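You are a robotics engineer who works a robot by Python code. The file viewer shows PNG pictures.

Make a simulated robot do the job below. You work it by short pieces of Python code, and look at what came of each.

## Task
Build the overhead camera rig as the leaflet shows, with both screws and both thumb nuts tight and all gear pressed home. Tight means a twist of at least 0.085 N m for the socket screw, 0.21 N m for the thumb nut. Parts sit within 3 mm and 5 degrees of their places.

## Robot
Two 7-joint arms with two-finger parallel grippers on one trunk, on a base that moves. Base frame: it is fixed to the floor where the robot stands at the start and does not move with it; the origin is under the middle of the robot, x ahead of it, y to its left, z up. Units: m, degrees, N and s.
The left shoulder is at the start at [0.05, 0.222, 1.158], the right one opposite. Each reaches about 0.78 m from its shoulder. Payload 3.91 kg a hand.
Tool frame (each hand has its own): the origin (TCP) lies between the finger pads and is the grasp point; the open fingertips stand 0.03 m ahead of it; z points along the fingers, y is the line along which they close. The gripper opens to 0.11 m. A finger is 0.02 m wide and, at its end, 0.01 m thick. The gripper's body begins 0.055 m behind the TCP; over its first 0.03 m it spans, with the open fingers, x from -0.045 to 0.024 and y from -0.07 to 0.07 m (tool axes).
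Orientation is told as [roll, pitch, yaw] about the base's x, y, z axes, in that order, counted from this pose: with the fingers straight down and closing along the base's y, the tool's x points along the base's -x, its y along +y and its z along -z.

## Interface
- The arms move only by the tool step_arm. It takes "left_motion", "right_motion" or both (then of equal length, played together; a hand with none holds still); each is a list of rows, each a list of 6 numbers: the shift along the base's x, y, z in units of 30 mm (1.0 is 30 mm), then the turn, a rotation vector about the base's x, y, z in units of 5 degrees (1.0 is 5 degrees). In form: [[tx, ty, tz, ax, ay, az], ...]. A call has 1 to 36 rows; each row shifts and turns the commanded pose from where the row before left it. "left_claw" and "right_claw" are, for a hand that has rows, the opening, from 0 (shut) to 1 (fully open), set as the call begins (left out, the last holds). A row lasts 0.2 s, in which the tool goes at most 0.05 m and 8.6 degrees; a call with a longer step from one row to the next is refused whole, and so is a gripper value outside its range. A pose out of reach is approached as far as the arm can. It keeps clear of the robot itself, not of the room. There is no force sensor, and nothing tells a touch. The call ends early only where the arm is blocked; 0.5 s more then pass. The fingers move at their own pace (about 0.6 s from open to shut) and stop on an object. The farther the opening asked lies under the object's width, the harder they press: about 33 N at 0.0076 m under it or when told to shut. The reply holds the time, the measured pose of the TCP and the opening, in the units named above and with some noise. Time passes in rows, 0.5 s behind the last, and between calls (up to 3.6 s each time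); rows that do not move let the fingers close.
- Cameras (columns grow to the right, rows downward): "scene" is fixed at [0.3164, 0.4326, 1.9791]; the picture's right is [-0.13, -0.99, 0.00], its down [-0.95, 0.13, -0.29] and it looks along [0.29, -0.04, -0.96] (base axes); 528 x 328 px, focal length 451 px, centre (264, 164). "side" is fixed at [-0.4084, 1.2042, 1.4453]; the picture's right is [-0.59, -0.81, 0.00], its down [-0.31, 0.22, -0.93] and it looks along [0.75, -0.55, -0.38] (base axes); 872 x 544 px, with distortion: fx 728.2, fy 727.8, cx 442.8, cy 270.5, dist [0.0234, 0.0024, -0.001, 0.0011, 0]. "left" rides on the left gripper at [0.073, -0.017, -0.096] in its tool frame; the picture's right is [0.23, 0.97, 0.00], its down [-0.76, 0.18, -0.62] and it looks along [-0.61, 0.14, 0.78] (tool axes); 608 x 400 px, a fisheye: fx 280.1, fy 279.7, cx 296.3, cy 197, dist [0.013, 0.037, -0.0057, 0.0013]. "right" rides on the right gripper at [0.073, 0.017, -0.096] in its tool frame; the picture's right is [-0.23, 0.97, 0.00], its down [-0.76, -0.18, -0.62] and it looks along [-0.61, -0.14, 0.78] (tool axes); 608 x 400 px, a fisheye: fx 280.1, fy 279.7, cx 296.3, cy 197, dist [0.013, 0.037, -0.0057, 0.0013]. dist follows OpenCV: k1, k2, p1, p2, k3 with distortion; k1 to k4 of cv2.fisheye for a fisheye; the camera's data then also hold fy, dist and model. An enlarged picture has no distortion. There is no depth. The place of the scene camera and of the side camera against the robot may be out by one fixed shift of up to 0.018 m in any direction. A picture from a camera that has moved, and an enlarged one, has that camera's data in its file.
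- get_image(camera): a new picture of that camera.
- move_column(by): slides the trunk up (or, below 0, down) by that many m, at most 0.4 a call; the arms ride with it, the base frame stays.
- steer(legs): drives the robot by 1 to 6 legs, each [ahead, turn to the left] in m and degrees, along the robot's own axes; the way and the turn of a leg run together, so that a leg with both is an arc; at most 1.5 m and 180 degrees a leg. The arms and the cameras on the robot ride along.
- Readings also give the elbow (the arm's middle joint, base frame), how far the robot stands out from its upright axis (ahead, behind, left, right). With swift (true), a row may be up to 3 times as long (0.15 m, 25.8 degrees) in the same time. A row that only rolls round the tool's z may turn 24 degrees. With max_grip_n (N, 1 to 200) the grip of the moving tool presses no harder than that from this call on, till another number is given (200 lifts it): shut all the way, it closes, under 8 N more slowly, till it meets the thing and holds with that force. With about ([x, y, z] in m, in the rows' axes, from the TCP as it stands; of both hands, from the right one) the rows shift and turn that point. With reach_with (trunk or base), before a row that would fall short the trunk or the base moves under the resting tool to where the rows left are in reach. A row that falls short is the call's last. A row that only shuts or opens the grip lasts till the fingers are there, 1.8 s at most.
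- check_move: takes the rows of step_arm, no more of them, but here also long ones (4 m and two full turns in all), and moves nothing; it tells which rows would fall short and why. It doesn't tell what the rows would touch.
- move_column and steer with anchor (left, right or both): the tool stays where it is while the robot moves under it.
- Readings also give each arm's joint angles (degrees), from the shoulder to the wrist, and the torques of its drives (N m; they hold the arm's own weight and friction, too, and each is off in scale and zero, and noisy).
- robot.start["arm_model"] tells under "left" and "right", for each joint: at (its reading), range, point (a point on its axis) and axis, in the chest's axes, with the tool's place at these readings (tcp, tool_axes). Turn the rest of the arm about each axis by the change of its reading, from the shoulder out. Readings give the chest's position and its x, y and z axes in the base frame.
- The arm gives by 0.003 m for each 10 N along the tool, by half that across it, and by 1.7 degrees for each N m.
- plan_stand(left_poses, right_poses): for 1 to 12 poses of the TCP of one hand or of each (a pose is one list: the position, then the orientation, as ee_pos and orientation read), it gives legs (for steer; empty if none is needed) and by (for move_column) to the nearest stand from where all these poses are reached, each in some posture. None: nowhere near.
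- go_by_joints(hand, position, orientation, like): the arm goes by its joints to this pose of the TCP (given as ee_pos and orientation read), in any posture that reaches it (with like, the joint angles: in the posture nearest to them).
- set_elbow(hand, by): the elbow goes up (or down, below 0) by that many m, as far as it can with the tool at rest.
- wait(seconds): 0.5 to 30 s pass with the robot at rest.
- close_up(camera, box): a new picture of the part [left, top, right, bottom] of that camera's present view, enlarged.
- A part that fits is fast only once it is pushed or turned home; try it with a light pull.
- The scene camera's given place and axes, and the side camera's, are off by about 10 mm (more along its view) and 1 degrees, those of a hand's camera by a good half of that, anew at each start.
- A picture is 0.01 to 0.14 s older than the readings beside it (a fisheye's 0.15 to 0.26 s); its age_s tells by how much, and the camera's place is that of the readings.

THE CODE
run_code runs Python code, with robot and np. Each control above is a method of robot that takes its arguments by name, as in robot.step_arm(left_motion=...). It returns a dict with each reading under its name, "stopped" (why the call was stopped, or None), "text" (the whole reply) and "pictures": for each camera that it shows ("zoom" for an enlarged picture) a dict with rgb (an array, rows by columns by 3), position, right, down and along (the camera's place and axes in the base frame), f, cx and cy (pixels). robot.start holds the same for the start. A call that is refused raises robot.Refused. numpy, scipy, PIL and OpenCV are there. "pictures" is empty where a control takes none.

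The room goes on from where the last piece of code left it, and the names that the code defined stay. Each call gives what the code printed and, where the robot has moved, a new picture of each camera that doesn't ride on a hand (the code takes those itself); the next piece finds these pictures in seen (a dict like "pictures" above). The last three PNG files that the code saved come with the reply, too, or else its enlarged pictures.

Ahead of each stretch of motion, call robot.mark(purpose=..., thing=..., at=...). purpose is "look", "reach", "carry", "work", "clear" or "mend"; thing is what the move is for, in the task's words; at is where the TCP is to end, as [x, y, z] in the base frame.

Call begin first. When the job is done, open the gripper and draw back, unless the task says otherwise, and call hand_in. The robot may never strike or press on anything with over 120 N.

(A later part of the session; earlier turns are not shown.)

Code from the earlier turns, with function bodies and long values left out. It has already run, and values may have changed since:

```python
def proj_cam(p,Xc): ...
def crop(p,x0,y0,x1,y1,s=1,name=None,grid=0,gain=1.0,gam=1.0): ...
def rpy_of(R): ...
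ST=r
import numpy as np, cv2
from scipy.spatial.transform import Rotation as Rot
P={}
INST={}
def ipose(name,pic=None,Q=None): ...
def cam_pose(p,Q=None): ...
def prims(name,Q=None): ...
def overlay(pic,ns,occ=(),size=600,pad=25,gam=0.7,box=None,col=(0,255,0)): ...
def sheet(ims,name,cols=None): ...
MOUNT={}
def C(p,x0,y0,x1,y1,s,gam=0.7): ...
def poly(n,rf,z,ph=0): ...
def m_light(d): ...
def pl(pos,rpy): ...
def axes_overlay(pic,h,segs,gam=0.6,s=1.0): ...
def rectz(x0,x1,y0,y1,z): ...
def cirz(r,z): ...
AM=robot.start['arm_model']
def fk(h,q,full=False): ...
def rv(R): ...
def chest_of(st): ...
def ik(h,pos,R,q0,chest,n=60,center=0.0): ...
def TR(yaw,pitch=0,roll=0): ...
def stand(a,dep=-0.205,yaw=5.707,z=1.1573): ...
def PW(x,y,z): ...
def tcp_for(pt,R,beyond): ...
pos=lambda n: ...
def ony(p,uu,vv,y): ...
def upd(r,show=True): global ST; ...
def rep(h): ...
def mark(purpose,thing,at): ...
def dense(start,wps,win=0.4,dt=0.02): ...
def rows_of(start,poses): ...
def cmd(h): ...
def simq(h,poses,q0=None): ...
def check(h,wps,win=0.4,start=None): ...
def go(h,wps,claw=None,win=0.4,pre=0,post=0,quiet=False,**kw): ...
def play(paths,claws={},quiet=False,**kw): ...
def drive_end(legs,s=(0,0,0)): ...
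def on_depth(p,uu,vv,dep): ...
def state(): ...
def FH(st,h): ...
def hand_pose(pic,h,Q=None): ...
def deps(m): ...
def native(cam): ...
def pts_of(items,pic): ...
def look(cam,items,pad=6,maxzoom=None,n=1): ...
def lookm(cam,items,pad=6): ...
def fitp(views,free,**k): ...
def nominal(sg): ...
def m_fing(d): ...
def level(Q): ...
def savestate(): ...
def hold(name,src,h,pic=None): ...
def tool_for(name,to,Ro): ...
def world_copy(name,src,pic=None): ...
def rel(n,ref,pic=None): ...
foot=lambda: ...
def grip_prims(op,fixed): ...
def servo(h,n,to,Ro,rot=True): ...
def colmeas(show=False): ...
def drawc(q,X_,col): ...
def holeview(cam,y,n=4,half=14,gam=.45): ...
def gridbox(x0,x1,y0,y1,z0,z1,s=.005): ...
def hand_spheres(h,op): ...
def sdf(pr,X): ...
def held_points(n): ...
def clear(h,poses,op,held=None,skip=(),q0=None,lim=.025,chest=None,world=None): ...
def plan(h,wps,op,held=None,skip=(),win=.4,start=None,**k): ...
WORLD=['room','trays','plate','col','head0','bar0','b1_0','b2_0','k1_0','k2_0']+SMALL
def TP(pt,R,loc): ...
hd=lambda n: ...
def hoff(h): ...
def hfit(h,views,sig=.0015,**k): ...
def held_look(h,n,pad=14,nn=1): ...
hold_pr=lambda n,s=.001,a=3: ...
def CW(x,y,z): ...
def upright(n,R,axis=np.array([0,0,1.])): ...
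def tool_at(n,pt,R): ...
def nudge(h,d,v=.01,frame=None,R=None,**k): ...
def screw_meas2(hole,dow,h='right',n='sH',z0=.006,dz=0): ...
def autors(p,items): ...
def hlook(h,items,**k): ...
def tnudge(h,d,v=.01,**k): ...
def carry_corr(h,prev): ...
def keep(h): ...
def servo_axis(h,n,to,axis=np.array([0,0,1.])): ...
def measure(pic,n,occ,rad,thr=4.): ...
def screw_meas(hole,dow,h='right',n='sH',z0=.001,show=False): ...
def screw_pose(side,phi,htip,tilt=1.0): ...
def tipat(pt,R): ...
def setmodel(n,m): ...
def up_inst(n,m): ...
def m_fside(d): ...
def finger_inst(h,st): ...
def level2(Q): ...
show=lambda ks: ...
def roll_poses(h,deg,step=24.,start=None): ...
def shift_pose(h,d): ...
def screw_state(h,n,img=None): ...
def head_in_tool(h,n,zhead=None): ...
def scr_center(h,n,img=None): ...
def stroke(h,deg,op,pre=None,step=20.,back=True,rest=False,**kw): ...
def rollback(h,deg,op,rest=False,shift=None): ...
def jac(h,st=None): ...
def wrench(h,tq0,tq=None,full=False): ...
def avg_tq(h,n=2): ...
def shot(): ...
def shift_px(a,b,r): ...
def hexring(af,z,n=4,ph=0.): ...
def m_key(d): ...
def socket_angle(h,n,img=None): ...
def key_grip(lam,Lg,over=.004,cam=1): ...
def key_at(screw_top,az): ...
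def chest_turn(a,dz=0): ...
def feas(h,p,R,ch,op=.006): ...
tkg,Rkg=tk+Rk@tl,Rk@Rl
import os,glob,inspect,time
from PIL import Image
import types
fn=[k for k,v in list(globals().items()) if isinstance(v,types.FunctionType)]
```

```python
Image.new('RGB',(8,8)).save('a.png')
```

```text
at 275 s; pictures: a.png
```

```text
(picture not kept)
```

```python
print(WORLD)
for n in WORLD:
    t,R=ipose(n); print(n,INST[n],np.round(t,4),np.round(Rot.from_matrix(R).as_euler('xyz',degrees=True),2))
    if n in('room','trays','key0','col','plate','sL'): print('    ',[tuple(round(v,4) if isinstance(v,float) else v for v in q) for q in prims(n) if q[0] in('box','cyl')])
rep('left'); rep('right')
print({k:round(v,4) for k,v in P.items() if k.startswith('key')})
Image.new('RGB',(8,8)).save('a.png')
```

```text
['room', 'trays', 'plate', 'col', 'head0', 'bar0', 'b1_0', 'b2_0', 'k1_0', 'k2_0', 'lL0', 'lR0', 'white0', 'orange0', 'camera0', 'batt0', 'wind0', 'mic0', 'cw0', 'n1_0', 'n2_0', 'sL', 'sR', 'key0']
room {'model': 'room', 'parent': None, 'pre': array([[1., 0., 0.],
       [0., 1., 0.],
       [0., 0., 1.]])} [0.4555 0.0455 0.    ] [0.   0.   5.71]
     [('box', 0, 0.68, -0.25, 0.868, 0.7766, 0.8166), ('box', 0.39, 0.68, -0.26, 0.88, 1.35, 2.0), ('box', 0.68, 0.8, -1, 2, 0, 2.5), ('box', 0.47, 0.68, 0.42, 0.8, 0.8166, 0.9), ('box', 0.51, 0.68, 0.42, 0.8, 0.9, 1.08)]
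trays {'model': 'trays', 'parent': None, 'pre': array([[1., 0., 0.],
       [0., 1., 0.],
       [0., 0., 1.]])} [0.4555 0.0455 0.    ] [0.   0.   5.71]
     [('box', 0.01, 0.47, 0.52, 0.85, 0.8174, 0.8224), ('box', 0.04, 0.49, -0.225, 0.125, 0.8174, 0.8224), ('box', 0.372, 0.394, 0.0, 0.078, 0.8224, 0.8304), ('box', 0.415, 0.475, -0.052, -0.04, 0.8224, 0.8299), ('box', 0.415, 0.475, 0.039, 0.051, 0.8224, 0.8299), ('box', 0.186, 0.204, 0.648, 0.724, 0.8224, 0.8384), ('box', 0.186, 0.204, 0.548, 0.624, 0.8224, 0.8384)]
plate {'model': 'plate', 'parent': None, 'pre': array([[1., 0., 0.],
       [0., 1., 0.],
       [0., 0., 1.]])} [0.5841 0.3869 0.8301] [0.   0.   8.09]
     [('box', -0.13, 0.13, -0.13, 0.13, -0.012, 0, '', 40), ('cyl', 0.1, 0.06, 0.0025, 0, 0.006, 's', 4), ('cyl', 0.1, -0.06, 0.0025, 0, 0.006, 's', 4)]
col {'model': 'col', 'parent': None, 'pre': array([[ 0.9902, -0.1379, -0.0214],
       [ 0.1379,  0.9904, -0.0034],
       [ 0.0217,  0.0005,  0.9998]])} [0.6828 0.4015 0.8306] [-0.    0.2   8.32]
     [('box', -0.018, 0.018, -0.105, 0.105, 0, 0.01, 'tbv', 14), ('cyl', 0, 0.03, 0.0075, 0.01, 0.247, 's', 20), ('cyl', 0, -0.03, 0.0075, 0.01, 0.247, 's', 20), ('cyl', 0, 0.03, np.float64(0.0038), 0.248, 0.262, 's', 5), ('cyl', 0, -0.03, np.float64(0.0038), 0.248, 0.262, 's', 5)]
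head0 {'model': 'head', 'parent': None, 'pre': array([[1., 0., 0.],
       [0., 1., 0.],
       [0., 0., 1.]])} [0.5672 0.8577 0.8266] [   0.14    2.86 -171.32]
bar0 {'model': 'bar', 'parent': None, 'pre': array([[1., 0., 0.],
       [0., 1., 0.],
       [0., 0., 1.]])} [ 0.6925 -0.1297  0.8281] [ -2.13  -0.14 -83.52]
b1_0 {'model': 'blue', 'parent': None, 'pre': array([[1., 0., 0.],
       [0., 1., 0.],
       [0., 0., 1.]])} [0.7244 0.77   0.8224] [0. 0. 0.]
b2_0 {'model': 'blue', 'parent': None, 'pre': array([[1., 0., 0.],
       [0., 1., 0.],
       [0., 0., 1.]])} [0.7304 0.7103 0.8224] [0. 0. 0.]
k1_0 {'model': 'black', 'parent': None, 'pre': array([[1., 0., 0.],
       [0., 1., 0.],
       [0., 0., 1.]])} [0.7941 0.777  0.8225] [0. 0. 0.]
k2_0 {'model': 'black', 'parent': None, 'pre': array([[1., 0., 0.],
       [0., 1., 0.],
       [0., 0., 1.]])} [0.8001 0.7173 0.8225] [0. 0. 0.]
lL0 {'model': 'light', 'parent': None, 'pre': array([[1., 0., 0.],
       [0., 1., 0.],
       [0., 0., 1.]])} [0.6553 0.755  0.8224] [0.   0.   5.68]
lR0 {'model': 'light', 'parent': None, 'pre': array([[1., 0., 0.],
       [0., 1., 0.],
       [0., 0., 1.]])} [0.6653 0.6554 0.8223] [0.   0.   5.77]
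white0 {'model': 'filt', 'parent': None, 'pre': array([[1., 0., 0.],
       [0., 1., 0.],
       [0., 0., 1.]])} [0.5816 0.7476 0.8365] [-0.    3.47  5.75]
orange0 {'model': 'filt', 'parent': None, 'pre': array([[1., 0., 0.],
       [0., 1., 0.],
       [0., 0., 1.]])} [0.5918 0.6479 0.8364] [0.   3.41 5.92]
camera0 {'model': 'camera', 'parent': None, 'pre': array([[1., 0., 0.],
       [0., 1., 0.],
       [0., 0., 1.]])} [0.501  0.639  0.8222] [0.   0.   5.84]
batt0 {'model': 'batt', 'parent': None, 'pre': array([[1., 0., 0.],
       [0., 1., 0.],
       [0., 0., 1.]])} [0.4216 0.7057 0.8222] [ 0.    0.   98.43]
wind0 {'model': 'wind', 'parent': None, 'pre': array([[1., 0., 0.],
       [0., 1., 0.],
       [0., 0., 1.]])} [0.4489 0.7892 0.8224] [0. 0. 0.]
mic0 {'model': 'mic', 'parent': None, 'pre': array([[1., 0., 0.],
       [0., 1., 0.],
       [0., 0., 1.]])} [0.8065 0.6526 0.8225] [0. 0. 0.]
cw0 {'model': 'cw', 'parent': None, 'pre': array([[1., 0., 0.],
       [0., 1., 0.],
       [0., 0., 1.]])} [0.7334 0.6526 0.8224] [0. 0. 0.]
n1_0 {'model': 'nut', 'parent': None, 'pre': array([[1., 0., 0.],
       [0., 1., 0.],
       [0., 0., 1.]])} [0.7933 0.8344 0.8223] [ 0.    0.   -4.41]
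n2_0 {'model': 'nut', 'parent': None, 'pre': array([[1., 0., 0.],
       [0., 1., 0.],
       [0., 0., 1.]])} [0.5121 0.7454 0.8225] [ 0.    0.   -3.27]
sL {'model': 'screwS', 'parent': None, 'pre': array([[1., 0., 0.],
       [0., 1., 0.],
       [0., 0., 1.]])} [0.6702 0.4906 0.8288] [0. 0. 0.]
     [('cyl', 0, 0, 0.005, 0.016, 0.0215, 'bs', 6)]
sR {'model': 'screwS', 'parent': None, 'pre': array([[1., 0., 0.],
       [0., 1., 0.],
       [0., 0., 1.]])} [0.6957 0.312  0.8247] [0. 0. 0.]
key0 {'model': 'key', 'parent': None, 'pre': array([[-0.1043, -0.    , -0.9946],
       [ 0.9946,  0.    , -0.1043],
       [ 0.    , -1.    ,  0.    ]])} [0.8851 0.0474 0.8319] [-91.38  -0.51  96.54]
     [('box', 0.007, np.float64(0.0921), np.float64(-0.0025), np.float64(0.0025), np.float64(-0.0023), np.float64(0.0023), ''), ('box', np.float64(-0.0023), np.float64(0.0023), np.float64(-0.0025), np.float64(0.0025), np.float64(-0.0326), -0.007, '')]
t=275.3 left [0.6699, 0.4891, 0.8724] [-0.7, -0.7, -31.7] op=0.0195 q=[76.0, 18.8, -81.2, 68.3, 76.8, -88.1, 10.3] tq=[15.44, -1.5, 4.85, 0.84, 0.13, -0.04, -0.1] chest=[0.1493, 0.3365, 1.14]
   meas-cmd mm [-0.22 -0.15 -0.56] deg [ 0.03 -0.08  0.21]
t=275.3 right [0.7906, 0.09, 0.9271] [-30.1, 0.0, 96.1] op=0.0163 q=[84.3, 50.3, -90.3, 79.2, 70.6, -59.0, -55.2] tq=[12.73, 0.8, 5.9, 0.08, -0.22, 0.27, -0.01] chest=[0.1493, 0.3365, 1.14]
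   meas-cmd mm [-2.11 -0.7  -2.36] deg [ 0.01 -0.1  -0.3 ]
{'key:af': np.float64(0.0051), 'key:L': np.float64(0.0921), 'key:S': np.float64(0.0326), 'key:rb': 0.007, 'key0.x': np.float64(0.8851), 'key0.y': np.float64(0.0474), 'key0.z': np.float64(0.8319), 'key0.rx': np.float64(0.654), 'key0.ry': np.float64(-1.3234), 'key0.rz': np.float64(0.5431), 'keyflat.x': 0.8851, 'keyflat.y': 0.0474, 'keyflat.z': 0.8319, 'keyflat.rx': 0.0, 'keyflat.ry': 0.0, 'keyflat.rz': 0.0}
at 275 s; pictures: a.png
```

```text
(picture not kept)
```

```python
P['sL.z']=P['plate.z']-.005
ims=[]
print('z',screw_state('left','sL',ims)); scr_center('left','sL',ims); print('socket',socket_angle('left','sL',ims))
print(ipose('sL')[0], rel('sL','plate')[0], rel('sR','plate')[0])
sheet(ims,'a.png')
```

```text
z -5.113948918877953
head in tool [ 1.23  0.48 27.95] tip over foot 1.56 hand-cmd [ 0.71  0.77 -0.96]
socket 50.0
[0.6702 0.4906 0.825 ] [99.7865 90.4933 -5.1139] [ 99.9043 -89.8531  -5.4704]
at 275 s; pictures: a.png
```

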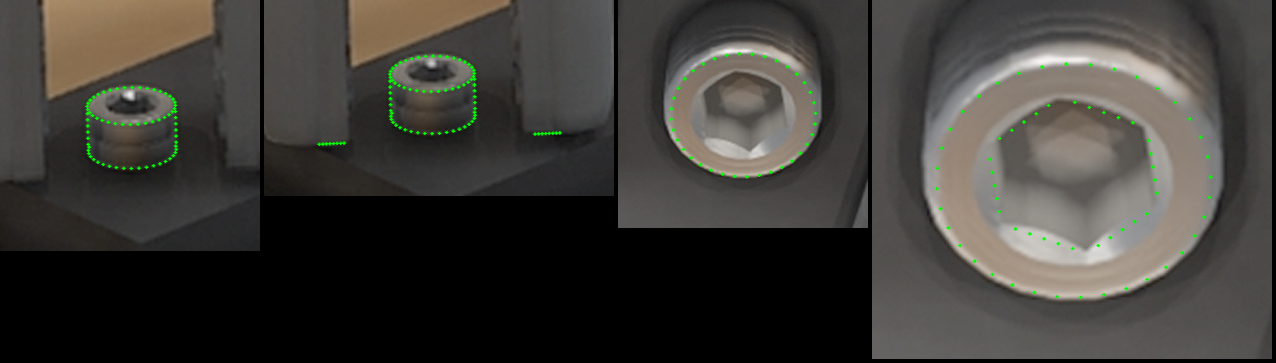

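```python
mark('work','left socket screw',cmd('left')[0])
print(stroke('left',100,.019,rest=True))
ims=[]
print('z',screw_state('left','sL',ims)); scr_center('left','sL',ims); print('socket',socket_angle('left','sL',ims))
sheet(ims,'a.png')
```

```text
([16.74, -0.62, 5.69, 0.77, -0.31, 0.63, -0.17], 0.0086)
z -5.288558178853764
head in tool [ 0.26  0.25 27.96] tip over foot 1.38 hand-cmd [-0.02  1.36 -1.15]
socket 12.0
at 279 s; pictures: scene, side, a.png
```

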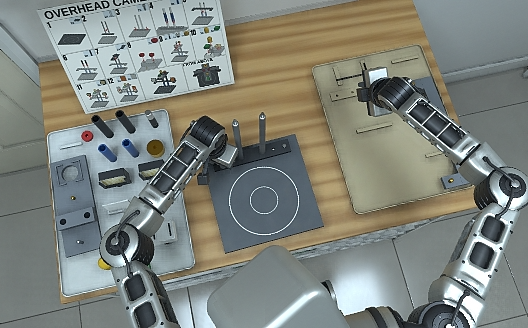

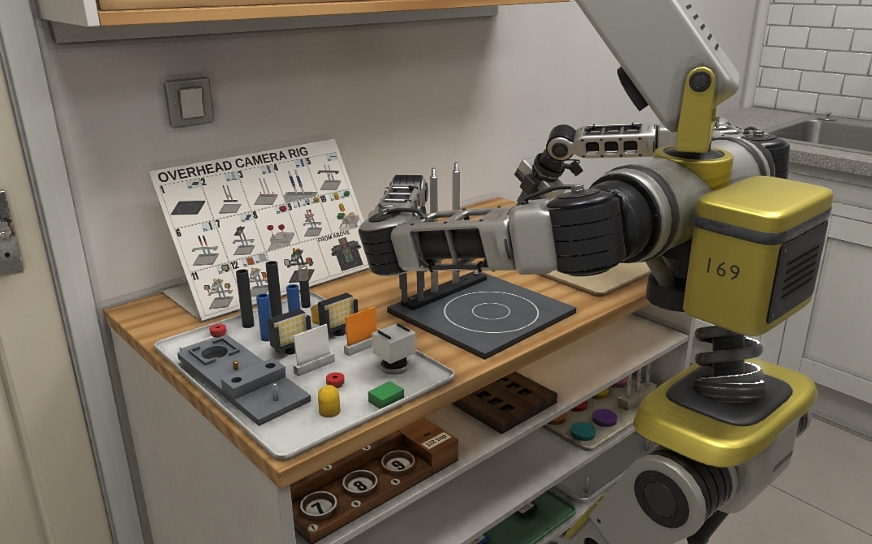

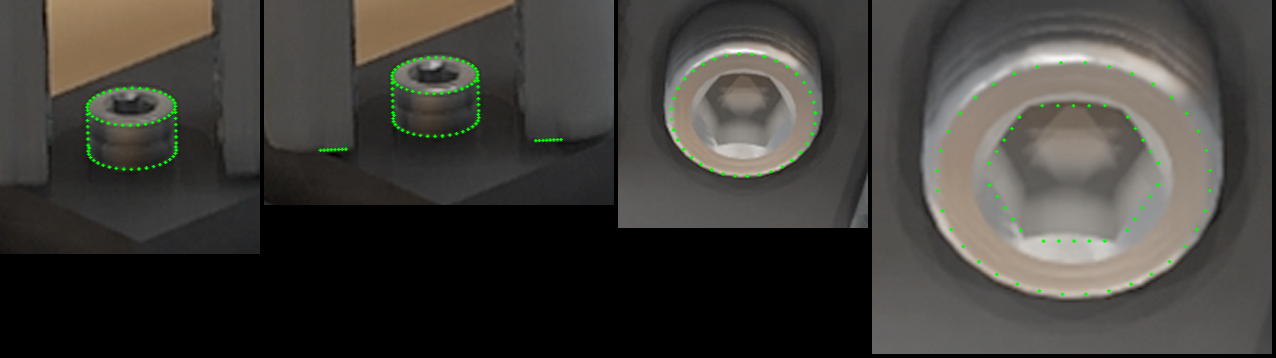

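```python
print(stroke('left',100,.019,rest=True))
ims=[]
print('z',screw_state('left','sL',ims)); scr_center('left','sL',ims); print('socket',socket_angle('left','sL',ims))
sheet(ims,'a.png')
```

```text
([16.41, -1.25, 5.34, 0.28, -0.16, 0.44, -0.04], 0.0088)
z -5.289441463272482
head in tool [ 0.91  0.47 27.75] tip over foot 1.18 hand-cmd [ 0.45  0.9  -1.34]
socket 38.0
at 283 s; pictures: scene, side, a.png
```

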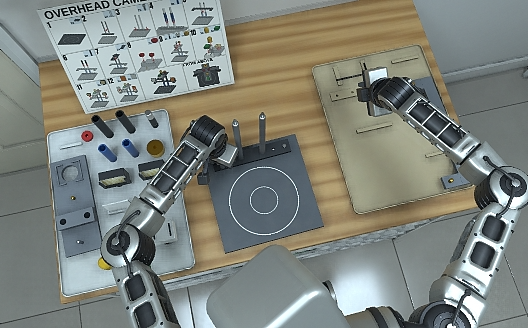

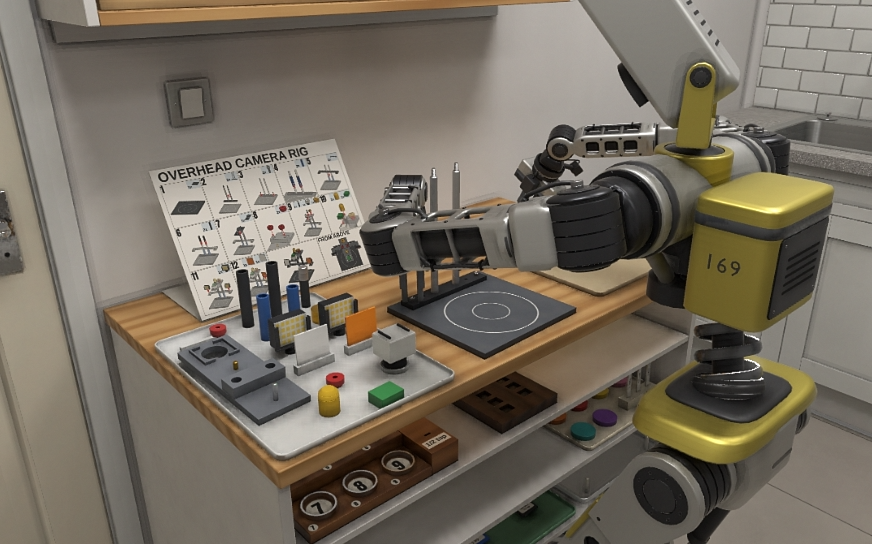

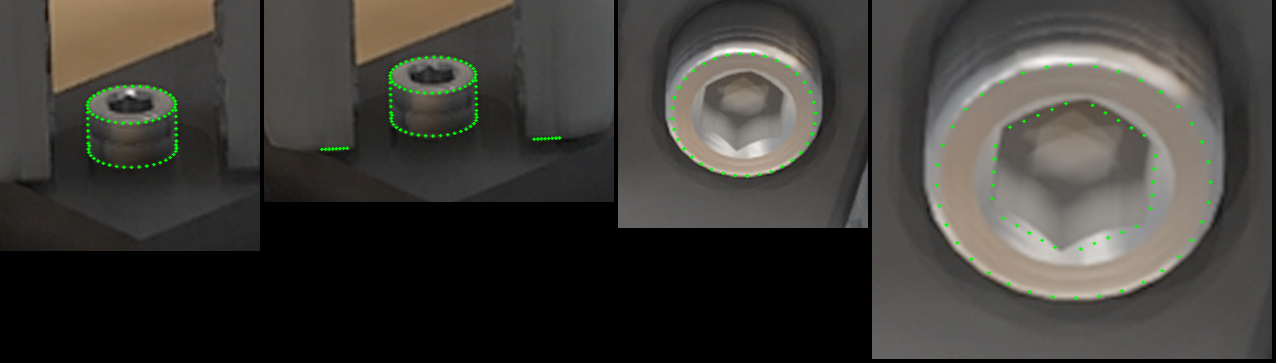

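```python
print(stroke('left',100,.019,rest=True))
ims=[]
print('z',screw_state('left','sL',ims)); scr_center('left','sL',ims); print('socket',socket_angle('left','sL',ims))
sheet(ims,'a.png')
```

```text
([17.06, -1.45, 5.55, 1.49, -0.01, 0.76, -0.09], 0.0087)
z -5.270423423227366
head in tool [ 1.63 -0.06 29.51] tip over foot 2.96 hand-cmd [1.29 0.99 0.44]
socket 33.0
at 287 s; pictures: scene, side, a.png
```

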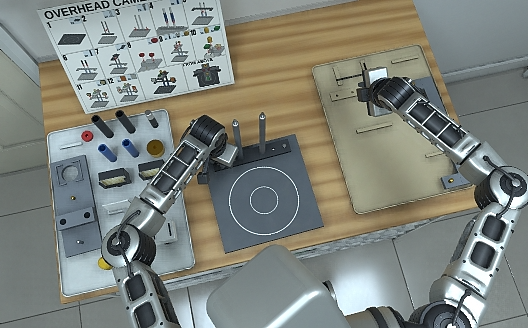

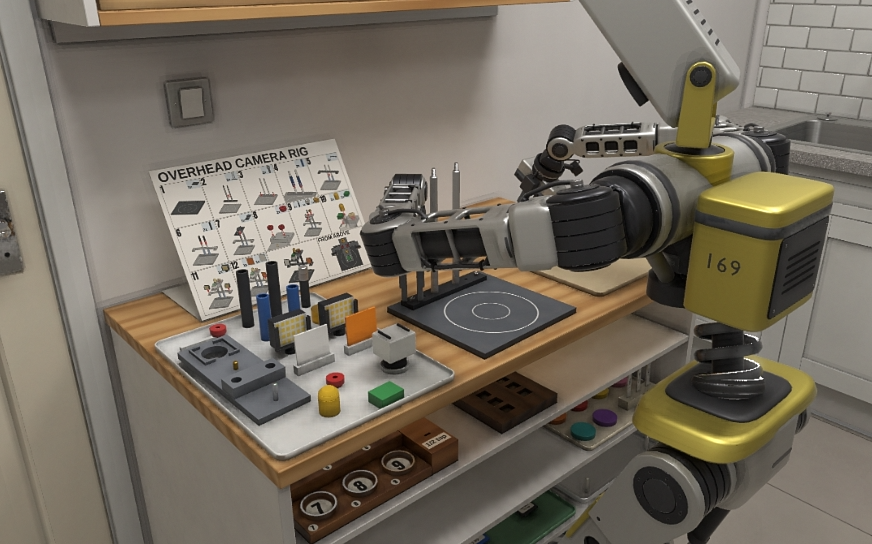

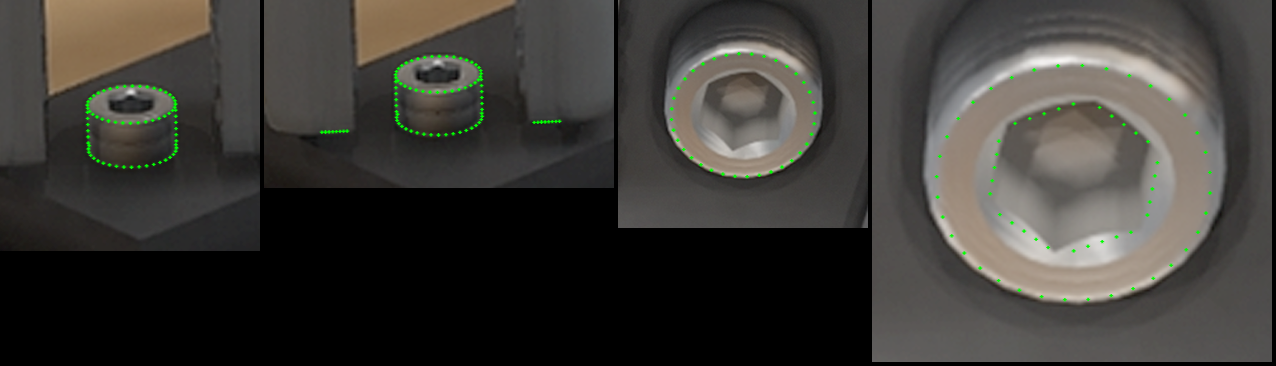

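```python
SOCK={'sL':33.,'sR':52.}
picL0=hlook('left',['sL'],pad=5,n=2); stL0=state()
def losd(h,q,pt,cam='side'):
    T_,Rt,pts,axs=fk(h,q,True); c,C_=chest_of(ST); pts=pts@C_.T+c; T_=C_@T_+c
    s=np.linspace(0,1,15)[:,None]; A=np.r_[pts[1]+(pts[3]-pts[1])*s,pts[3]+(pts[5]-pts[3])*s,pts[5]+(T_-pts[5])*s]
    o=cam_pose(native(cam))[0]; d=(np.array(pt)-o); d/=np.linalg.norm(d)
    return np.linalg.norm(np.cross(A-o,d),axis=1).min()
tL,RL=cmd('left')
print('now',[round(losd('left',ST['left_joint angles'],ipose(n)[0]+[0,0,.03]),3) for n in('sL','sR')])
for pk in([.66,.70,1.0],[.66,.70,1.05],[.64,.70,1.1],[.6,.7,1.15]):
    wps=[(tL+[0,0,.05],RL,.12),(tL+[-.01,.06,.12],TR(-25,8),.25),(np.array(pk),TR(3,40),.25,60)]
    q=plan('left',wps,.03,skip=('sL','col','plate'))
    print(pk,[round(losd('left',q,ipose(n)[0]+[0,0,.03]),3) for n in('sL','sR')])
Image.new('RGB',(8,8)).save('a.png')
```

```text
now [np.float64(0.018), np.float64(0.046)]
10 rows; ik err 0.0000; q min [ 70.  18. -78.  68.  58. -95.  10.] max [ 81.  63. -65. 105.  78. -67.  39.] end [ 70.  63. -65. 105.  58. -67.  39.] elbow [0.29  0.834 1.102]
   near: 
[0.66, 0.7, 1.0] [np.float64(0.032), np.float64(0.02)]
10 rows; ik err 0.0000; q min [ 74.  18. -78.  68.  63. -95.  10.] max [ 81.  62. -62. 104.  78. -74.  37.] end [ 75.  62. -62. 104.  63. -74.  37.] elbow [0.297 0.832 1.117]
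   near: 
[0.66, 0.7, 1.05] [np.float64(0.044), np.float64(0.028)]
10 rows; ik err 0.0000; q min [ 74.  18. -78.  68.  68. -95.  10.] max [ 82.  63. -59. 107.  78. -81.  37.] end [ 81.  63. -59. 107.  68. -81.  37.] elbow [0.293 0.836 1.134]
   near: 
[0.64, 0.7, 1.1] [np.float64(0.053), np.float64(0.034)]
11 rows; ik err 0.0000; q min [ 74.  18. -78.  68.  74. -96.  10.] max [ 87.  66. -56. 111.  78. -89.  37.] end [ 87.  66. -56. 111.  74. -89.  37.] elbow [0.278 0.842 1.151]
   near: 
[0.6, 0.7, 1.15] [np.float64(0.059), np.float64(0.038)]
at 287 s; pictures: a.png
```

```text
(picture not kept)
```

```python
def los2(h,q,pt,cam='side'):
    T_,Rt,pts,axs=fk(h,q,True); c,C_=chest_of(ST); pts=pts@C_.T+c; T_=C_@T_+c
    s=np.linspace(0,1,15)[:,None]; A=[pts[1]+(pts[3]-pts[1])*s,pts[3]+(pts[5]-pts[3])*s,pts[5]+(T_-pts[5])*s]
    o=cam_pose(native(cam))[0]; d=(np.array(pt)-o); d/=np.linalg.norm(d)
    return [round(float(np.linalg.norm(np.cross(a-o,d),axis=1).min()),3) for a in A]
print('now',[los2('left',ST['left_joint angles'],ipose(n)[0]+[0,0,.03]) for n in('sL','sR')])
for pk,yaw,pi in(([.68,.64,1.0],-45,35),([.72,.64,1.0],-45,35),([.74,.64,1.02],-50,25),([.72,.66,1.05],-50,25),([.74,.66,1.05],-30,25),([.70,.62,1.0],-60,10),([.74,.66,1.0],-60,10)):
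    wps=[(tL+[0,0,.05],RL,.12),(np.array(pk),TR(yaw,pi),.25,60)]
    q=plan('left',wps,.03,skip=('sL','col','plate'))
    R=TR(yaw,pi); o=np.array(pk)+R@MOUNT['left'][0]; Rc=R@MOUNT['left'][1]
    print(pk,yaw,pi,[los2('left',q,ipose(n)[0]+[0,0,.03]) for n in('sL','sR')],np.round(o,3),np.round(proj_cam(native('left'),(np.array([ipose(n)[0]+[0,0,.022] for n in('sL','sR')])-o)@Rc)))
sheet([native('left')['rgb'],native('right')['rgb']],'a.png')
```

```text
now [[0.076, 0.079, 0.018], [0.046, 0.124, 0.124]]
8 rows; ik err 0.0000; q min [ 70.  18. -78.  68.  74. -93. -23.] max [ 77.  52. -59.  87.  90. -72.  10.] end [ 70.  52. -59.  86.  90. -72. -23.] elbow [0.336 0.806 1.091]
   near: 
[0.68, 0.64, 1.0] -45 35 [[0.041, 0.085, 0.165], [0.027, 0.161, 0.251]] [0.587 0.709 1.037] [[188.  57.]
 [136. 116.]]
8 rows; ik err 0.0000; q min [ 73.  18. -78.  68.  74. -92. -28.] max [ 78.  44. -59.  78.  89. -73.  10.] end [ 73.  44. -59.  73.  89. -73. -28.] elbow [0.369 0.781 1.092]
   near: 
[0.72, 0.64, 1.0] -45 35 [[0.054, 0.09, 0.191], [0.034, 0.162, 0.278]] [0.627 0.709 1.037] [[156.  33.]
 [113. 104.]]
8 rows; ik err 0.0000; q min [ 74.  18. -78.  56.  74. -93. -37.] max [ 83.  34. -63.  71.  87. -85.  10.] end [ 83.  34. -63.  56.  87. -85. -37.] elbow [0.411 0.742 1.124]
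   near: 
[0.74, 0.64, 1.02] -50 25 [[0.092, 0.119, 0.215], [0.056, 0.168, 0.297]] [0.659 0.711 1.076] [[156.  49.]
 [119. 129.]]
9 rows; ik err 0.0000; q min [ 74.  18. -78.  61.  74. -93. -35.] max [ 85.  38. -62.  73.  89. -89.  10.] end [ 85.  38. -62.  61.  89. -89. -35.] elbow [0.396 0.76  1.134]
   near: 
[0.72, 0.66, 1.05] -50 25 [[0.091, 0.123, 0.23], [0.056, 0.173, 0.305]] [0.639 0.731 1.106] [[172.  54.]
 [132. 125.]]
9 rows; ik err 0.0000; q min [ 74.  18. -78.  63.  74. -93. -14.] max [ 85.  37. -64.  72.  81. -84.  10.] end [ 85.  37. -64.  63.  81. -84. -14.] elbow [0.401 0.755 1.135]
   near: 
[0.74, 0.66, 1.05] -30 25 [[0.094, 0.125, 0.243], [0.058, 0.174, 0.319]] [0.639 0.698 1.106] [[135.  -5.]
 [ 66.  68.]]
8 rows; ik err 0.0000; q min [ 74.  18. -78.  64.  74. -95. -37.] max [ 84.  33. -70.  71.  84. -90.  10.] end [ 84.  33. -70.  64.  84. -95. -37.] elbow [0.415 0.736 1.128]
   near: 
[0.7, 0.62, 1.0] -60 10 [[0.097, 0.123, 0.168], [0.059, 0.169, 0.251]] [0.641 0.688 1.082] [[199. 132.]
 [161. 214.]]
8 rows; ik err 0.0000; q min [ 74.  18. -78.  39.  74. -94. -53.] max [ 88.  27. -71.  69.  83. -90.  10.] end [ 88.  24. -71.  39.  83. -94. -53.] elbow [0.438 0.7   1.144]
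   near: 
[0.74, 0.66, 1.0] -60 10 [[0.121, 0.143, 0.215], [0.073, 0.171, 0.306]] [0.681 0.728 1.082] [[154. 135.]
 [131. 213.]]
at 287 s; pictures: a.png
```

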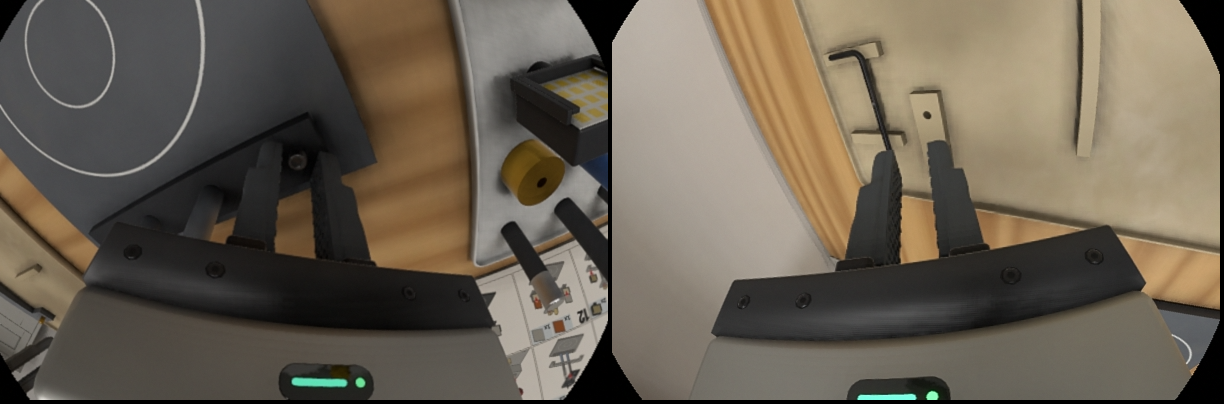

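```python
pk=np.array([.73,.65,1.03])
wps=[(tL+[0,0,.05],RL,.12),(pk,TR(-50,22),.25,60)]
plan('left',wps,.03,skip=('sL','col','plate'))
mark('clear','left socket screw',pk)
go('left',wps,claw=.019,post=1)
p=hlook('right',['key0'],pad=10,n=2); ps=look('scene',['key0'],n=2)
hfit('right',[(p,['key0'])],rads=(-8,3,2))
print(tkg,rpy_of(Rkg),cmd('right')[0], (tkg-cmd('right')[0])@Rkg)
sheet([overlay(p,['key0'],size=700),overlay(ps,['key0'],size=500)],'a.png')
```

```text
9 rows; ik err 0.0000; q min [ 74.  18. -78.  57.  74. -93. -36.] max [ 84.  35. -64.  71.  87. -88.  10.] end [ 84.  35. -64.  57.  87. -88. -36.] elbow [0.409 0.746 1.131]
   near: 
t=289.7 left [0.7301, 0.6501, 1.0317] [-0.1, -21.9, -49.8] op=0.0187 q=[84.7, 33.6, -61.9, 55.9, 84.9, -90.5, -36.0] tq=[15.71, -0.58, 4.09, 1.71, 0.23, 0.26, -0.05] chest=[0.1477, 0.3361, 1.14]
   meas-cmd mm [0.1 0.1 1.7] deg [0.02 0.14 0.16]
h168right.x=0.72(0.62) h168right.y=-1.46(0.29) h168right.z=-0.06(0.77) h168right.rx=0.00(0.09) h168right.ry=0.00(0.10) h168right.rz=-0.01(0.09)
   right/key0 n=81/83 mad=0.59
hand-cmd [-1.69 -1.84 -2.98]
[0.8677 0.0857 0.8545] [-30.    0.   96.4] [0.7927 0.0907 0.9295] [ 0.0133 -0.0266  0.1019]
at 290 s; pictures: scene, side, a.png
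```

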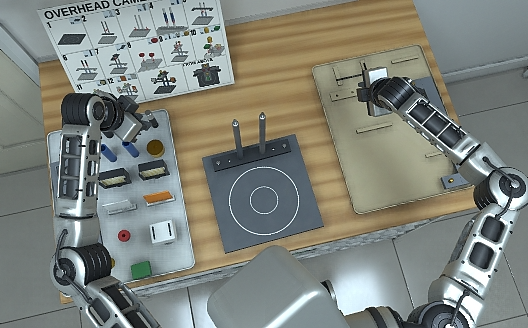

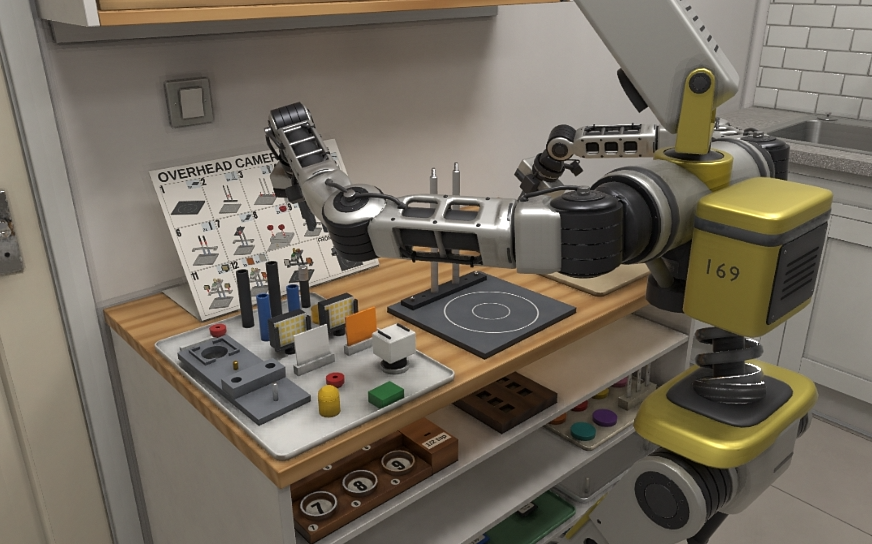

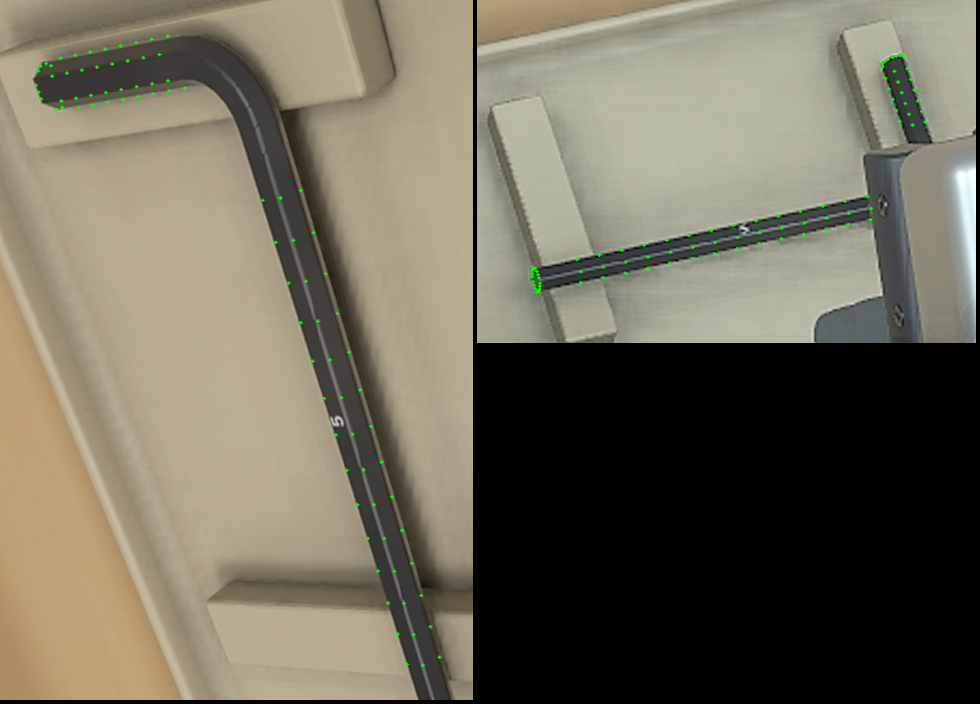

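```python
off=np.array([-1.7,-1.3,-2.5])*1e-3
pre=tkg-Rkg[:,2]*.014-off
wps=[(pre-Rkg[:,2]*.03,Rkg,.15),(pre,Rkg,.06)]
plan('right',wps,.011)
mark('reach','hex key',tkg)
go('right',wps,claw=.011,post=1)
S=state(); p=hlook('right',['key0'],pad=10,n=2); ps=look('scene',['key0'],n=2); fn=finger_inst('right',S); pf=look('scene',[fn,'key0'],n=2); pf['nogrip']=True
hfit('right',[(p,['key0'])],rads=(-8,3,2))
t,R=hand_pose(None,'right'); tk,Rk=ipose('key0'); print('key grip point in tool',np.round((tk+Rk@[.04,0,0]-t)@R*1000,2))
sheet([overlay(p,['key0'],size=700),overlay(pf,[fn,'key0'],size=500)],'a.png')
```

```text
7 rows; ik err 0.0000; q min [ 78.  33. -90.  44.  72. -59. -75.] max [ 84.  49. -88.  76.  79. -50. -57.] end [ 78.  33. -88.  44.  79. -50. -75.] elbow [0.493 0.006 1.087]
   near: finger-key0 7.7@6, finger-trays 12.5@6, finger-room 18.3@6
t=291.6 right [0.8613, 0.0851, 0.8671] [-30.1, 0.1, 96.7] op=0.0114 q=[77.4, 33.6, -87.0, 45.7, 77.4, -50.5, -74.5] tq=[15.21, 1.87, 3.86, 0.43, -0.2, 0.44, 0.03] chest=[0.1477, 0.3361, 1.14]
   meas-cmd mm [-1.15 -1.12 -1.98] deg [-0.09 -0.11  0.3 ]
h169right.x=0.45(0.35) h169right.y=-2.01(0.22) h169right.z=-0.51(0.51) h169right.rx=0.02(0.09) h169right.ry=-0.00(0.10) h169right.rz=-0.02(0.09)
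   right/key0 n=59/69 mad=0.41
hand-cmd [-0.92 -2.61 -2.55]
key grip point in tool [-1.33  0.46 39.28]
at 292 s; pictures: scene, side, a.png
```

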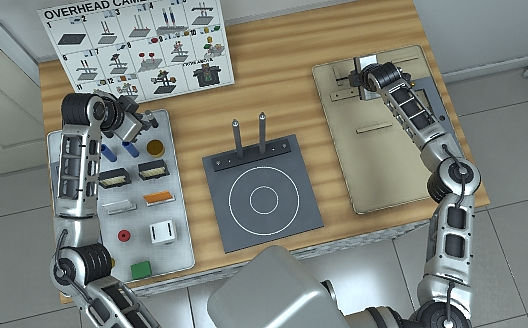

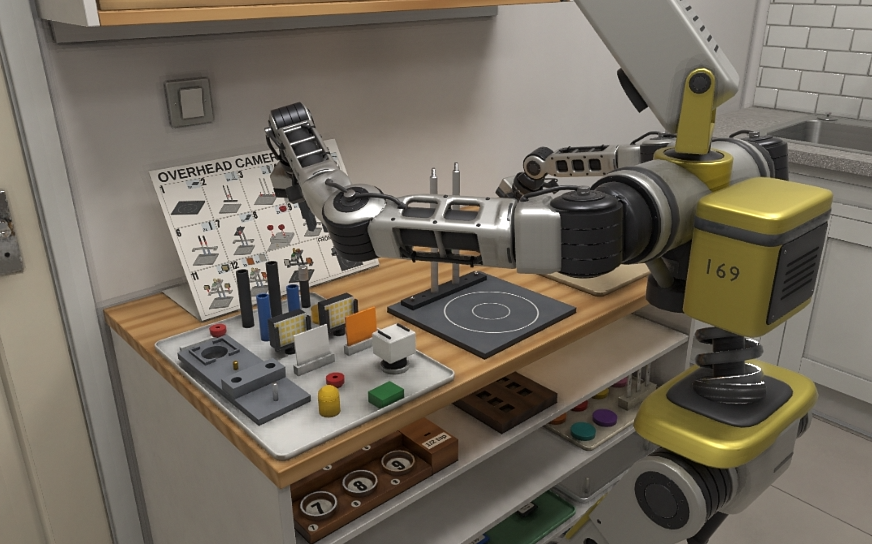

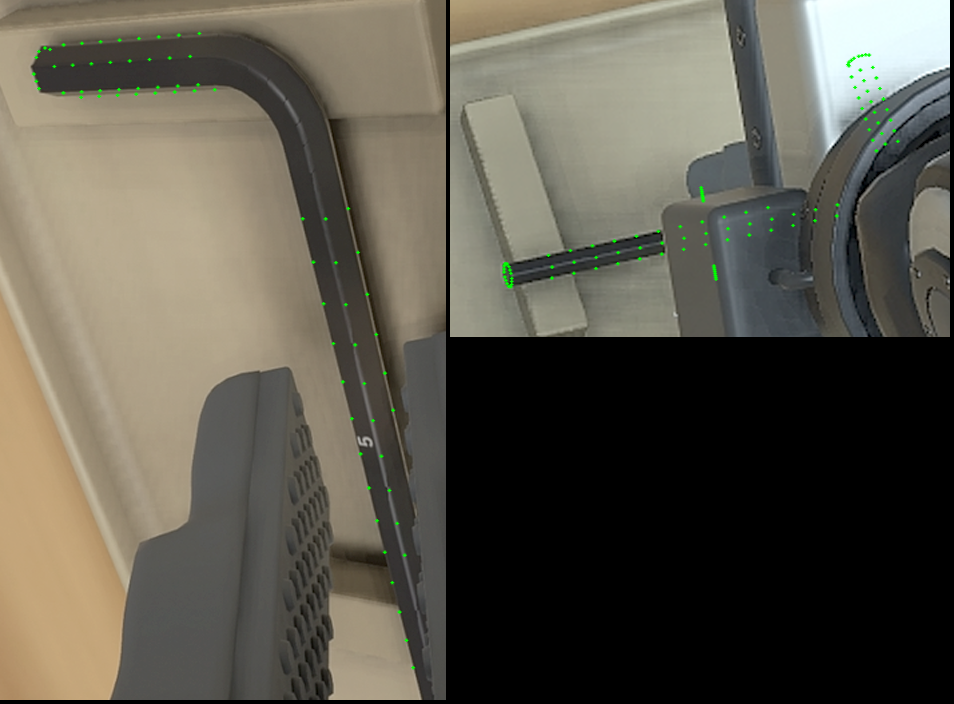

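```python
print(Rkg[:,1])
upy=np.sign(Rkg[2,1]); prev=keep('right')
tnudge('right',[-1.0,0.46+upy*0.5,39.28-26.0],v=.025,claw=.0085,post=1)
carry_corr('right',prev)
S=state(); p=hlook('right',['key0'],pad=10,n=2)
hfit('right',[(p,['key0'])],rads=(-5,2,1.5))
t,R=hand_pose(None,'right'); tk,Rk=ipose('key0'); print('key grip point in tool',np.round((tk+Rk@[.04,0,0]-t)@R*1000,2))
p2=look('right',[t+R@[0,0,.026]],pad=40,n=2)
sheet([overlay(p,['key0'],size=700),crop(p2,0,0,p2['rgb'].shape[1],p2['rgb'].shape[0],1,gam=.6)['rgb']],'a.png')
```

```text
[-0.8606 -0.0965 -0.5   ]
t=292.8 right [0.8654, 0.0867, 0.8579] [-30.1, 0.1, 96.6] op=0.0086 q=[76.3, 30.8, -86.2, 40.5, 78.3, -49.5, -77.3] tq=[14.6, 0.38, 3.37, 0.23, 0.03, 0.55, -0.03] chest=[0.1478, 0.336, 1.1397]
   meas-cmd mm [-3.57 -1.26  0.3 ] deg [-0.09 -0.11  0.2 ]
h170right.x=0.25(0.36) h170right.y=-1.55(0.21) h170right.z=-0.35(0.49) h170right.rx=0.00(0.10) h170right.ry=-0.01(0.10) h170right.rz=0.02(0.09)
   right/key0 n=55/62 mad=0.49
hand-cmd [-2.72 -1.85 -0.43]
key grip point in tool [ 0.61  0.12 28.69]
at 293 s; pictures: scene, side, a.png
```

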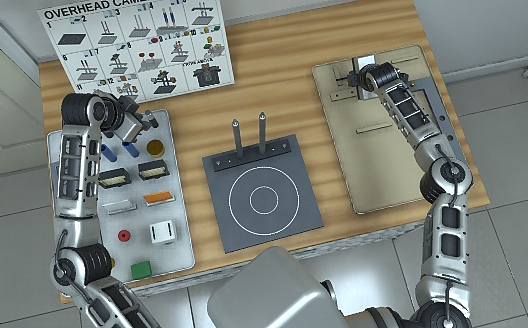

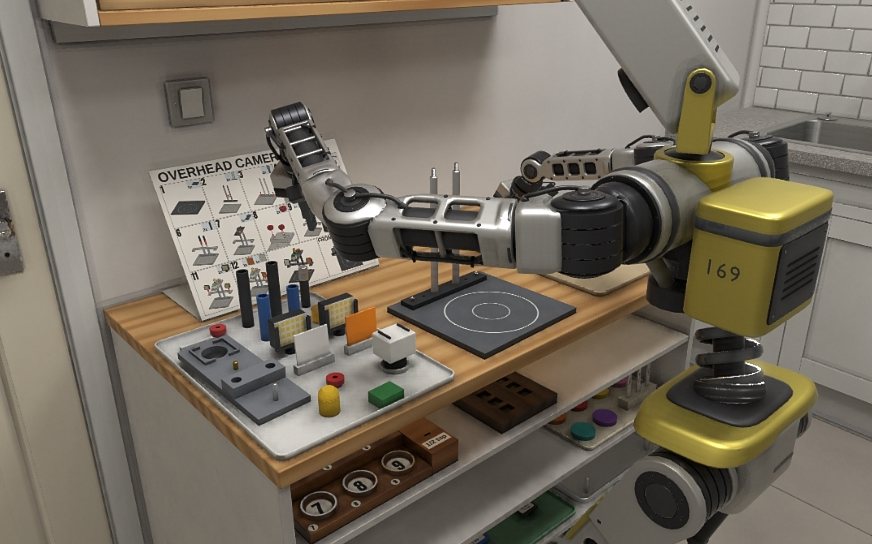

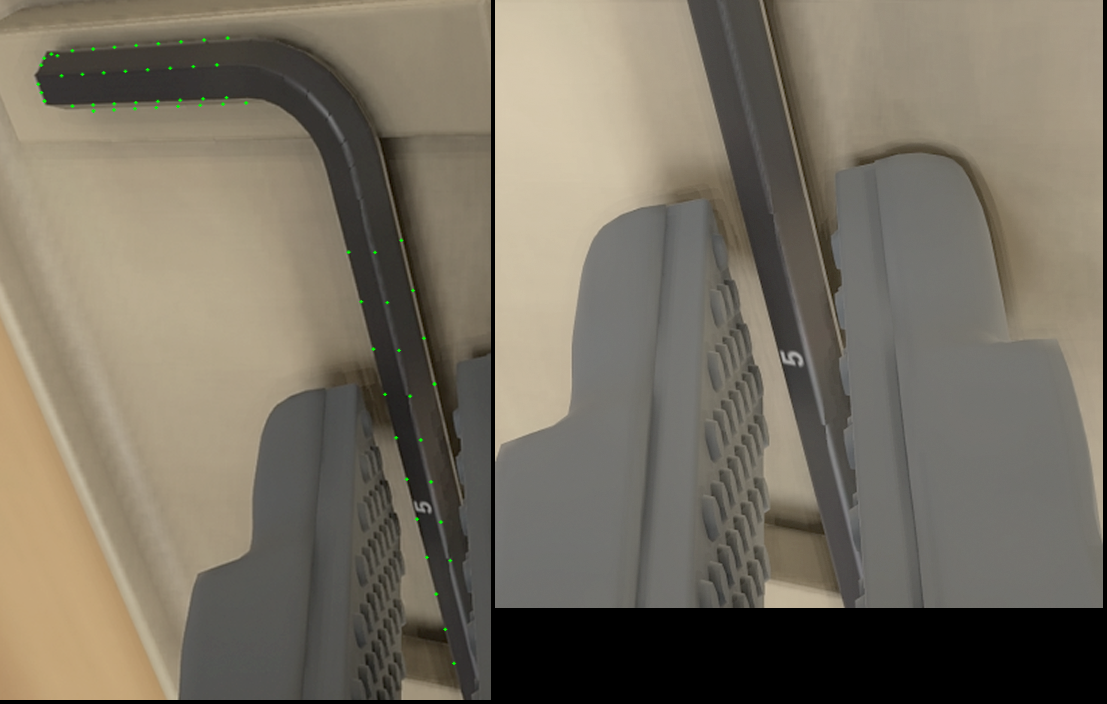

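```python
tk,Rk=ipose('keyflat'); print(tk,np.round(Rk,3))
topR=ipose('sR')[0]+[0,0,.0215]; topL=ipose('sL')[0]+[0,0,.0215]
W0=list(WORLD); WORLD.remove('key0')
for lam in(30,18):
    tg,Rg=key_grip(lam,.04,.004,cam=-1)
    for az in(-68,-8):
        to,Ro=key_at(topR,az); f=feas('right',to+Ro@tg,Ro@Rg,chest_of(ST)); print(lam,az,None if f is None else (round(f[0]),np.round(f[1]),round(f[2]*1000)))
tg,Rg=key_grip(90,.04,.015,cam=-1)
for nm,top,azs in(('R',topR,(-68,-85,-100,-8,-30)),('L',topL,(273,255,213,195,180,153,135,120))):
    for az in azs:
        to,Ro=key_at(top,az); f=feas('right',to+Ro@tg,Ro@Rg,chest_of(ST)); print(nm,az,None if f is None else (round(f[0]),np.round(f[1]),round(f[2]*1000)))
print(AM['right']['range'])
Image.new('RGB',(8,8)).save('a.png')
```

```text
[0.8851 0.0474 0.8319] [[-0.111  0.    -0.994]
 [ 0.994  0.    -0.111]
 [ 0.    -1.     0.   ]]
30 -68 (32, array([ 19.,  26., -31., 112.,   9., -58., 117.]), 26)
30 -8 (50, array([ 47.,  29., -39.,  67.,  99., -65.,  23.]), 23)
18 -68 (33, array([ 11.,  23., -28., 111.,  -2., -41., 119.]), 15)
18 -8 (49, array([ 42.,  26., -31.,  62., 108., -66.,  11.]), 23)
R -68 (16, array([ 69.,  18., -63.,  65.,  64., -99., 115.]), -14)
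R -85 (14, array([  66.,   19.,  -59.,   70.,   61., -101.,  133.]), -2)
R -100 (10, array([  63.,   19.,  -55.,   73.,   57., -105.,  149.]), 10)
R -8 (22, array([ 76.,  10., -71.,  50.,  68., -93.,  51.]), 16)
R -30 (20, array([ 74.,  13., -69.,  54.,  67., -95.,  74.]), -1)
L 273 (11, array([ 71., -12., -59.,  42.,  52., -97., 140.]), -33)
L 255 (11, array([  67.,  -12.,  -55.,   48.,   46., -101.,  160.]), -25)
L 213 (15, array([  83.,   -8.,  -90.,   52.,   84.,  -86., -146.]), -4)
L 195 (13, array([  81.,  -10.,  -86.,   50.,   80.,  -88., -128.]), 2)
L 180 (10, array([  79.,  -13.,  -83.,   47.,   76.,  -90., -115.]), 17)
L 153 (4, array([ 80., -19., -83.,  37.,  76., -88., -92.]), 0)
L 135 None
L 120 None
[[-66.0, 170.0], [-23.0, 147.0], [-147.0, 147.0], [2.0, 144.0], [-164.0, 164.0], [-115.0, 115.0], [-172.0, 172.0]]
at 293 s; pictures: a.png
```

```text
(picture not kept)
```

```python
from scipy.spatial import cKDTree
def key_gripL(pitch,depth=.014,along=.005):
    R=TR(0,pitch); return np.array([along,0,0])-R[:,2]*(.03-depth),R
def hand_pts(h,p,R,op):
    return {k:np.c_[v[:,:3]@R.T+p,v[:,3]] for k,v in hand_spheres(h,op).items()}
def hh(A,B,lim=.03):
    out=[]
    for ka,a in A.items():
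        for kb,b in B.items():
            d=(np.linalg.norm(a[:,None,:3]-b[None,:,:3],axis=2)-a[:,None,3]-b[None,:,3]).min()
            if d<lim: out.append((round(d*1000,1),ka,kb))
    return sorted(out)
for Lg in(.04,.05,.06):
  for lam in(30,18):
    for pitch in(20,28):
        tg,Rg=key_grip(lam,Lg,.004,cam=-1); tl,Rl=key_gripL(pitch)
        print(Lg,lam,pitch,[(float(a),b,c) for a,b,c in hh(hand_pts('left',tl,Rl,.014),hand_pts('right',tg,Rg,.004))])
for pitch in(20,28):
    tl,Rl=key_gripL(pitch)
    for nm,top,azs in(('R',topR,(52,40,25)),('L',topL,(-27,-40,-55))):
        for az in azs:
            to,Ro=key_at(top,az); print(pitch,nm,az,end=' '); clear('left',[(to+Ro@tl,Ro@Rl)]*3,.004,skip=('sL','sR'))
Image.new('RGB',(8,8)).save('a.png')
```

```text
0.04 30 20 [(10.9, 'finger', 'finger'), (12.5, 'body', 'body'), (23.3, 'box', 'body'), (24.7, 'body', 'cam')]
0.04 30 28 [(9.7, 'finger', 'finger'), (22.7, 'body', 'body'), (24.1, 'box', 'body'), (24.8, 'body', 'cam')]
0.04 18 20 [(10.8, 'finger', 'finger'), (12.5, 'body', 'body')]
0.04 18 28 [(9.6, 'finger', 'finger'), (22.8, 'body', 'body')]
0.05 30 20 [(20.8, 'finger', 'finger'), (22.4, 'body', 'body'), (23.8, 'box', 'body'), (24.7, 'body', 'cam')]
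0.05 30 28 [(19.7, 'finger', 'finger'), (24.7, 'body', 'cam'), (27.7, 'box', 'body')]
0.05 18 20 [(20.8, 'finger', 'finger'), (22.5, 'body', 'body')]
0.05 18 28 [(19.6, 'finger', 'finger')]
0.06 30 20 [(24.8, 'body', 'cam'), (27.2, 'box', 'body')]
0.06 30 28 [(24.8, 'body', 'cam'), (29.6, 'finger', 'finger')]
0.06 18 20 []
0.06 18 28 [(29.6, 'finger', 'finger')]
20 R 52 3 rows; ik err 0.0107; q min [ 76. -22. -77.  32.  47. -92.  99.] max [ 77. -22. -76.  32.  49. -92.  99.] end [ 77. -22. -77.  32.  49. -92.  99.] elbow [0.448 0.463 1.082]
   near: finger-col 18.6@0, box-col 24.5@0
20 R 40 3 rows; ik err 0.0000; q min [ 75. -18. -77.  42.  47. -91.  91.] max [ 75. -18. -77.  42.  47. -91.  91.] end [ 75. -18. -77.  42.  47. -91.  91.] elbow [0.452 0.484 1.072]
   near: finger-col 18.6@0, body-col 21.1@0
20 R 25 3 rows; ik err 0.0000; q min [ 74. -13. -78.  51.  48. -89.  80.] max [ 74. -13. -78.  51.  48. -89.  80.] end [ 74. -13. -78.  51.  48. -89.  80.] elbow [0.456 0.51  1.066]
   near: body-col 6.8@0, finger-col 18.6@0
20 L -27 3 rows; ik err 0.0000; q min [ 68.  30. -72.  89.  64. -77.  22.] max [ 68.  30. -72.  89.  64. -77.  22.] end [ 68.  30. -72.  89.  64. -77.  22.] elbow [0.407 0.722 1.046]
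   near: finger-col 18.8@0, body-col 23.6@0
20 L -40 3 rows; ik err 0.0000; q min [ 68.  30. -71.  86.  69. -76.   6.] max [ 68.  30. -71.  86.  69. -76.   6.] end [ 68.  30. -71.  86.  69. -76.   6.] elbow [0.405 0.724 1.046]
   near: finger-col 18.8@0, box-col 23.4@0
20 L -55 3 rows; ik err 0.0000; q min [ 68.  30. -70.  83.  75. -76. -13.] max [ 68.  30. -70.  83.  75. -76. -13.] end [ 68.  30. -70.  83.  75. -76. -13.] elbow [0.406 0.722 1.047]
   near: finger-col 18.8@0, box-col 23.7@0
28 R 52 3 rows; ik err 0.0305; q min [ 75. -22. -81.  33.  39. -94. 102.] max [ 76. -22. -78.  33.  43. -93. 102.] end [ 76. -22. -81.  33.  43. -93. 102.] elbow [0.446 0.463 1.077]
   near: finger-col 18.1@0
28 R 40 3 rows; ik err 0.0000; q min [ 73. -18. -78.  46.  39. -93.  95.] max [ 73. -18. -78.  46.  39. -93.  95.] end [ 73. -18. -78.  46.  39. -93.  95.] elbow [0.449 0.481 1.062]
   near: finger-col 18.1@0
28 R 25 3 rows; ik err 0.0000; q min [ 72. -12. -79.  57.  39. -90.  85.] max [ 72. -12. -79.  57.  39. -90.  85.] end [ 72. -12. -79.  57.  39. -90.  85.] elbow [0.454 0.514 1.054]
   near: body-col 17.1@0, finger-col 18.2@0
28 L -27 3 rows; ik err 0.0000; q min [ 64.  34. -71.  95.  58. -70.  24.] max [ 64.  34. -71.  95.  58. -70.  24.] end [ 64.  34. -71.  95.  58. -70.  24.] elbow [0.389 0.739 1.035]
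   near: finger-col 18.3@0
28 L -40 3 rows; ik err 0.0000; q min [ 64.  35. -69.  92.  66. -68.   6.] max [ 64.  35. -69.  92.  66. -68.   6.] end [ 64.  35. -69.  92.  66. -68.   6.] elbow [0.386 0.742 1.035]
   near: finger-col 18.3@0
28 L -55 3 rows; ik err 0.0000; q min [ 64.  34. -67.  87.  75. -69. -15.] max [ 64.  34. -67.  87.  75. -69. -15.] end [ 64.  34. -67.  87.  75. -69. -15.] elbow [0.388 0.739 1.034]
   near: finger-col 18.3@0
at 293 s; pictures: a.png
```

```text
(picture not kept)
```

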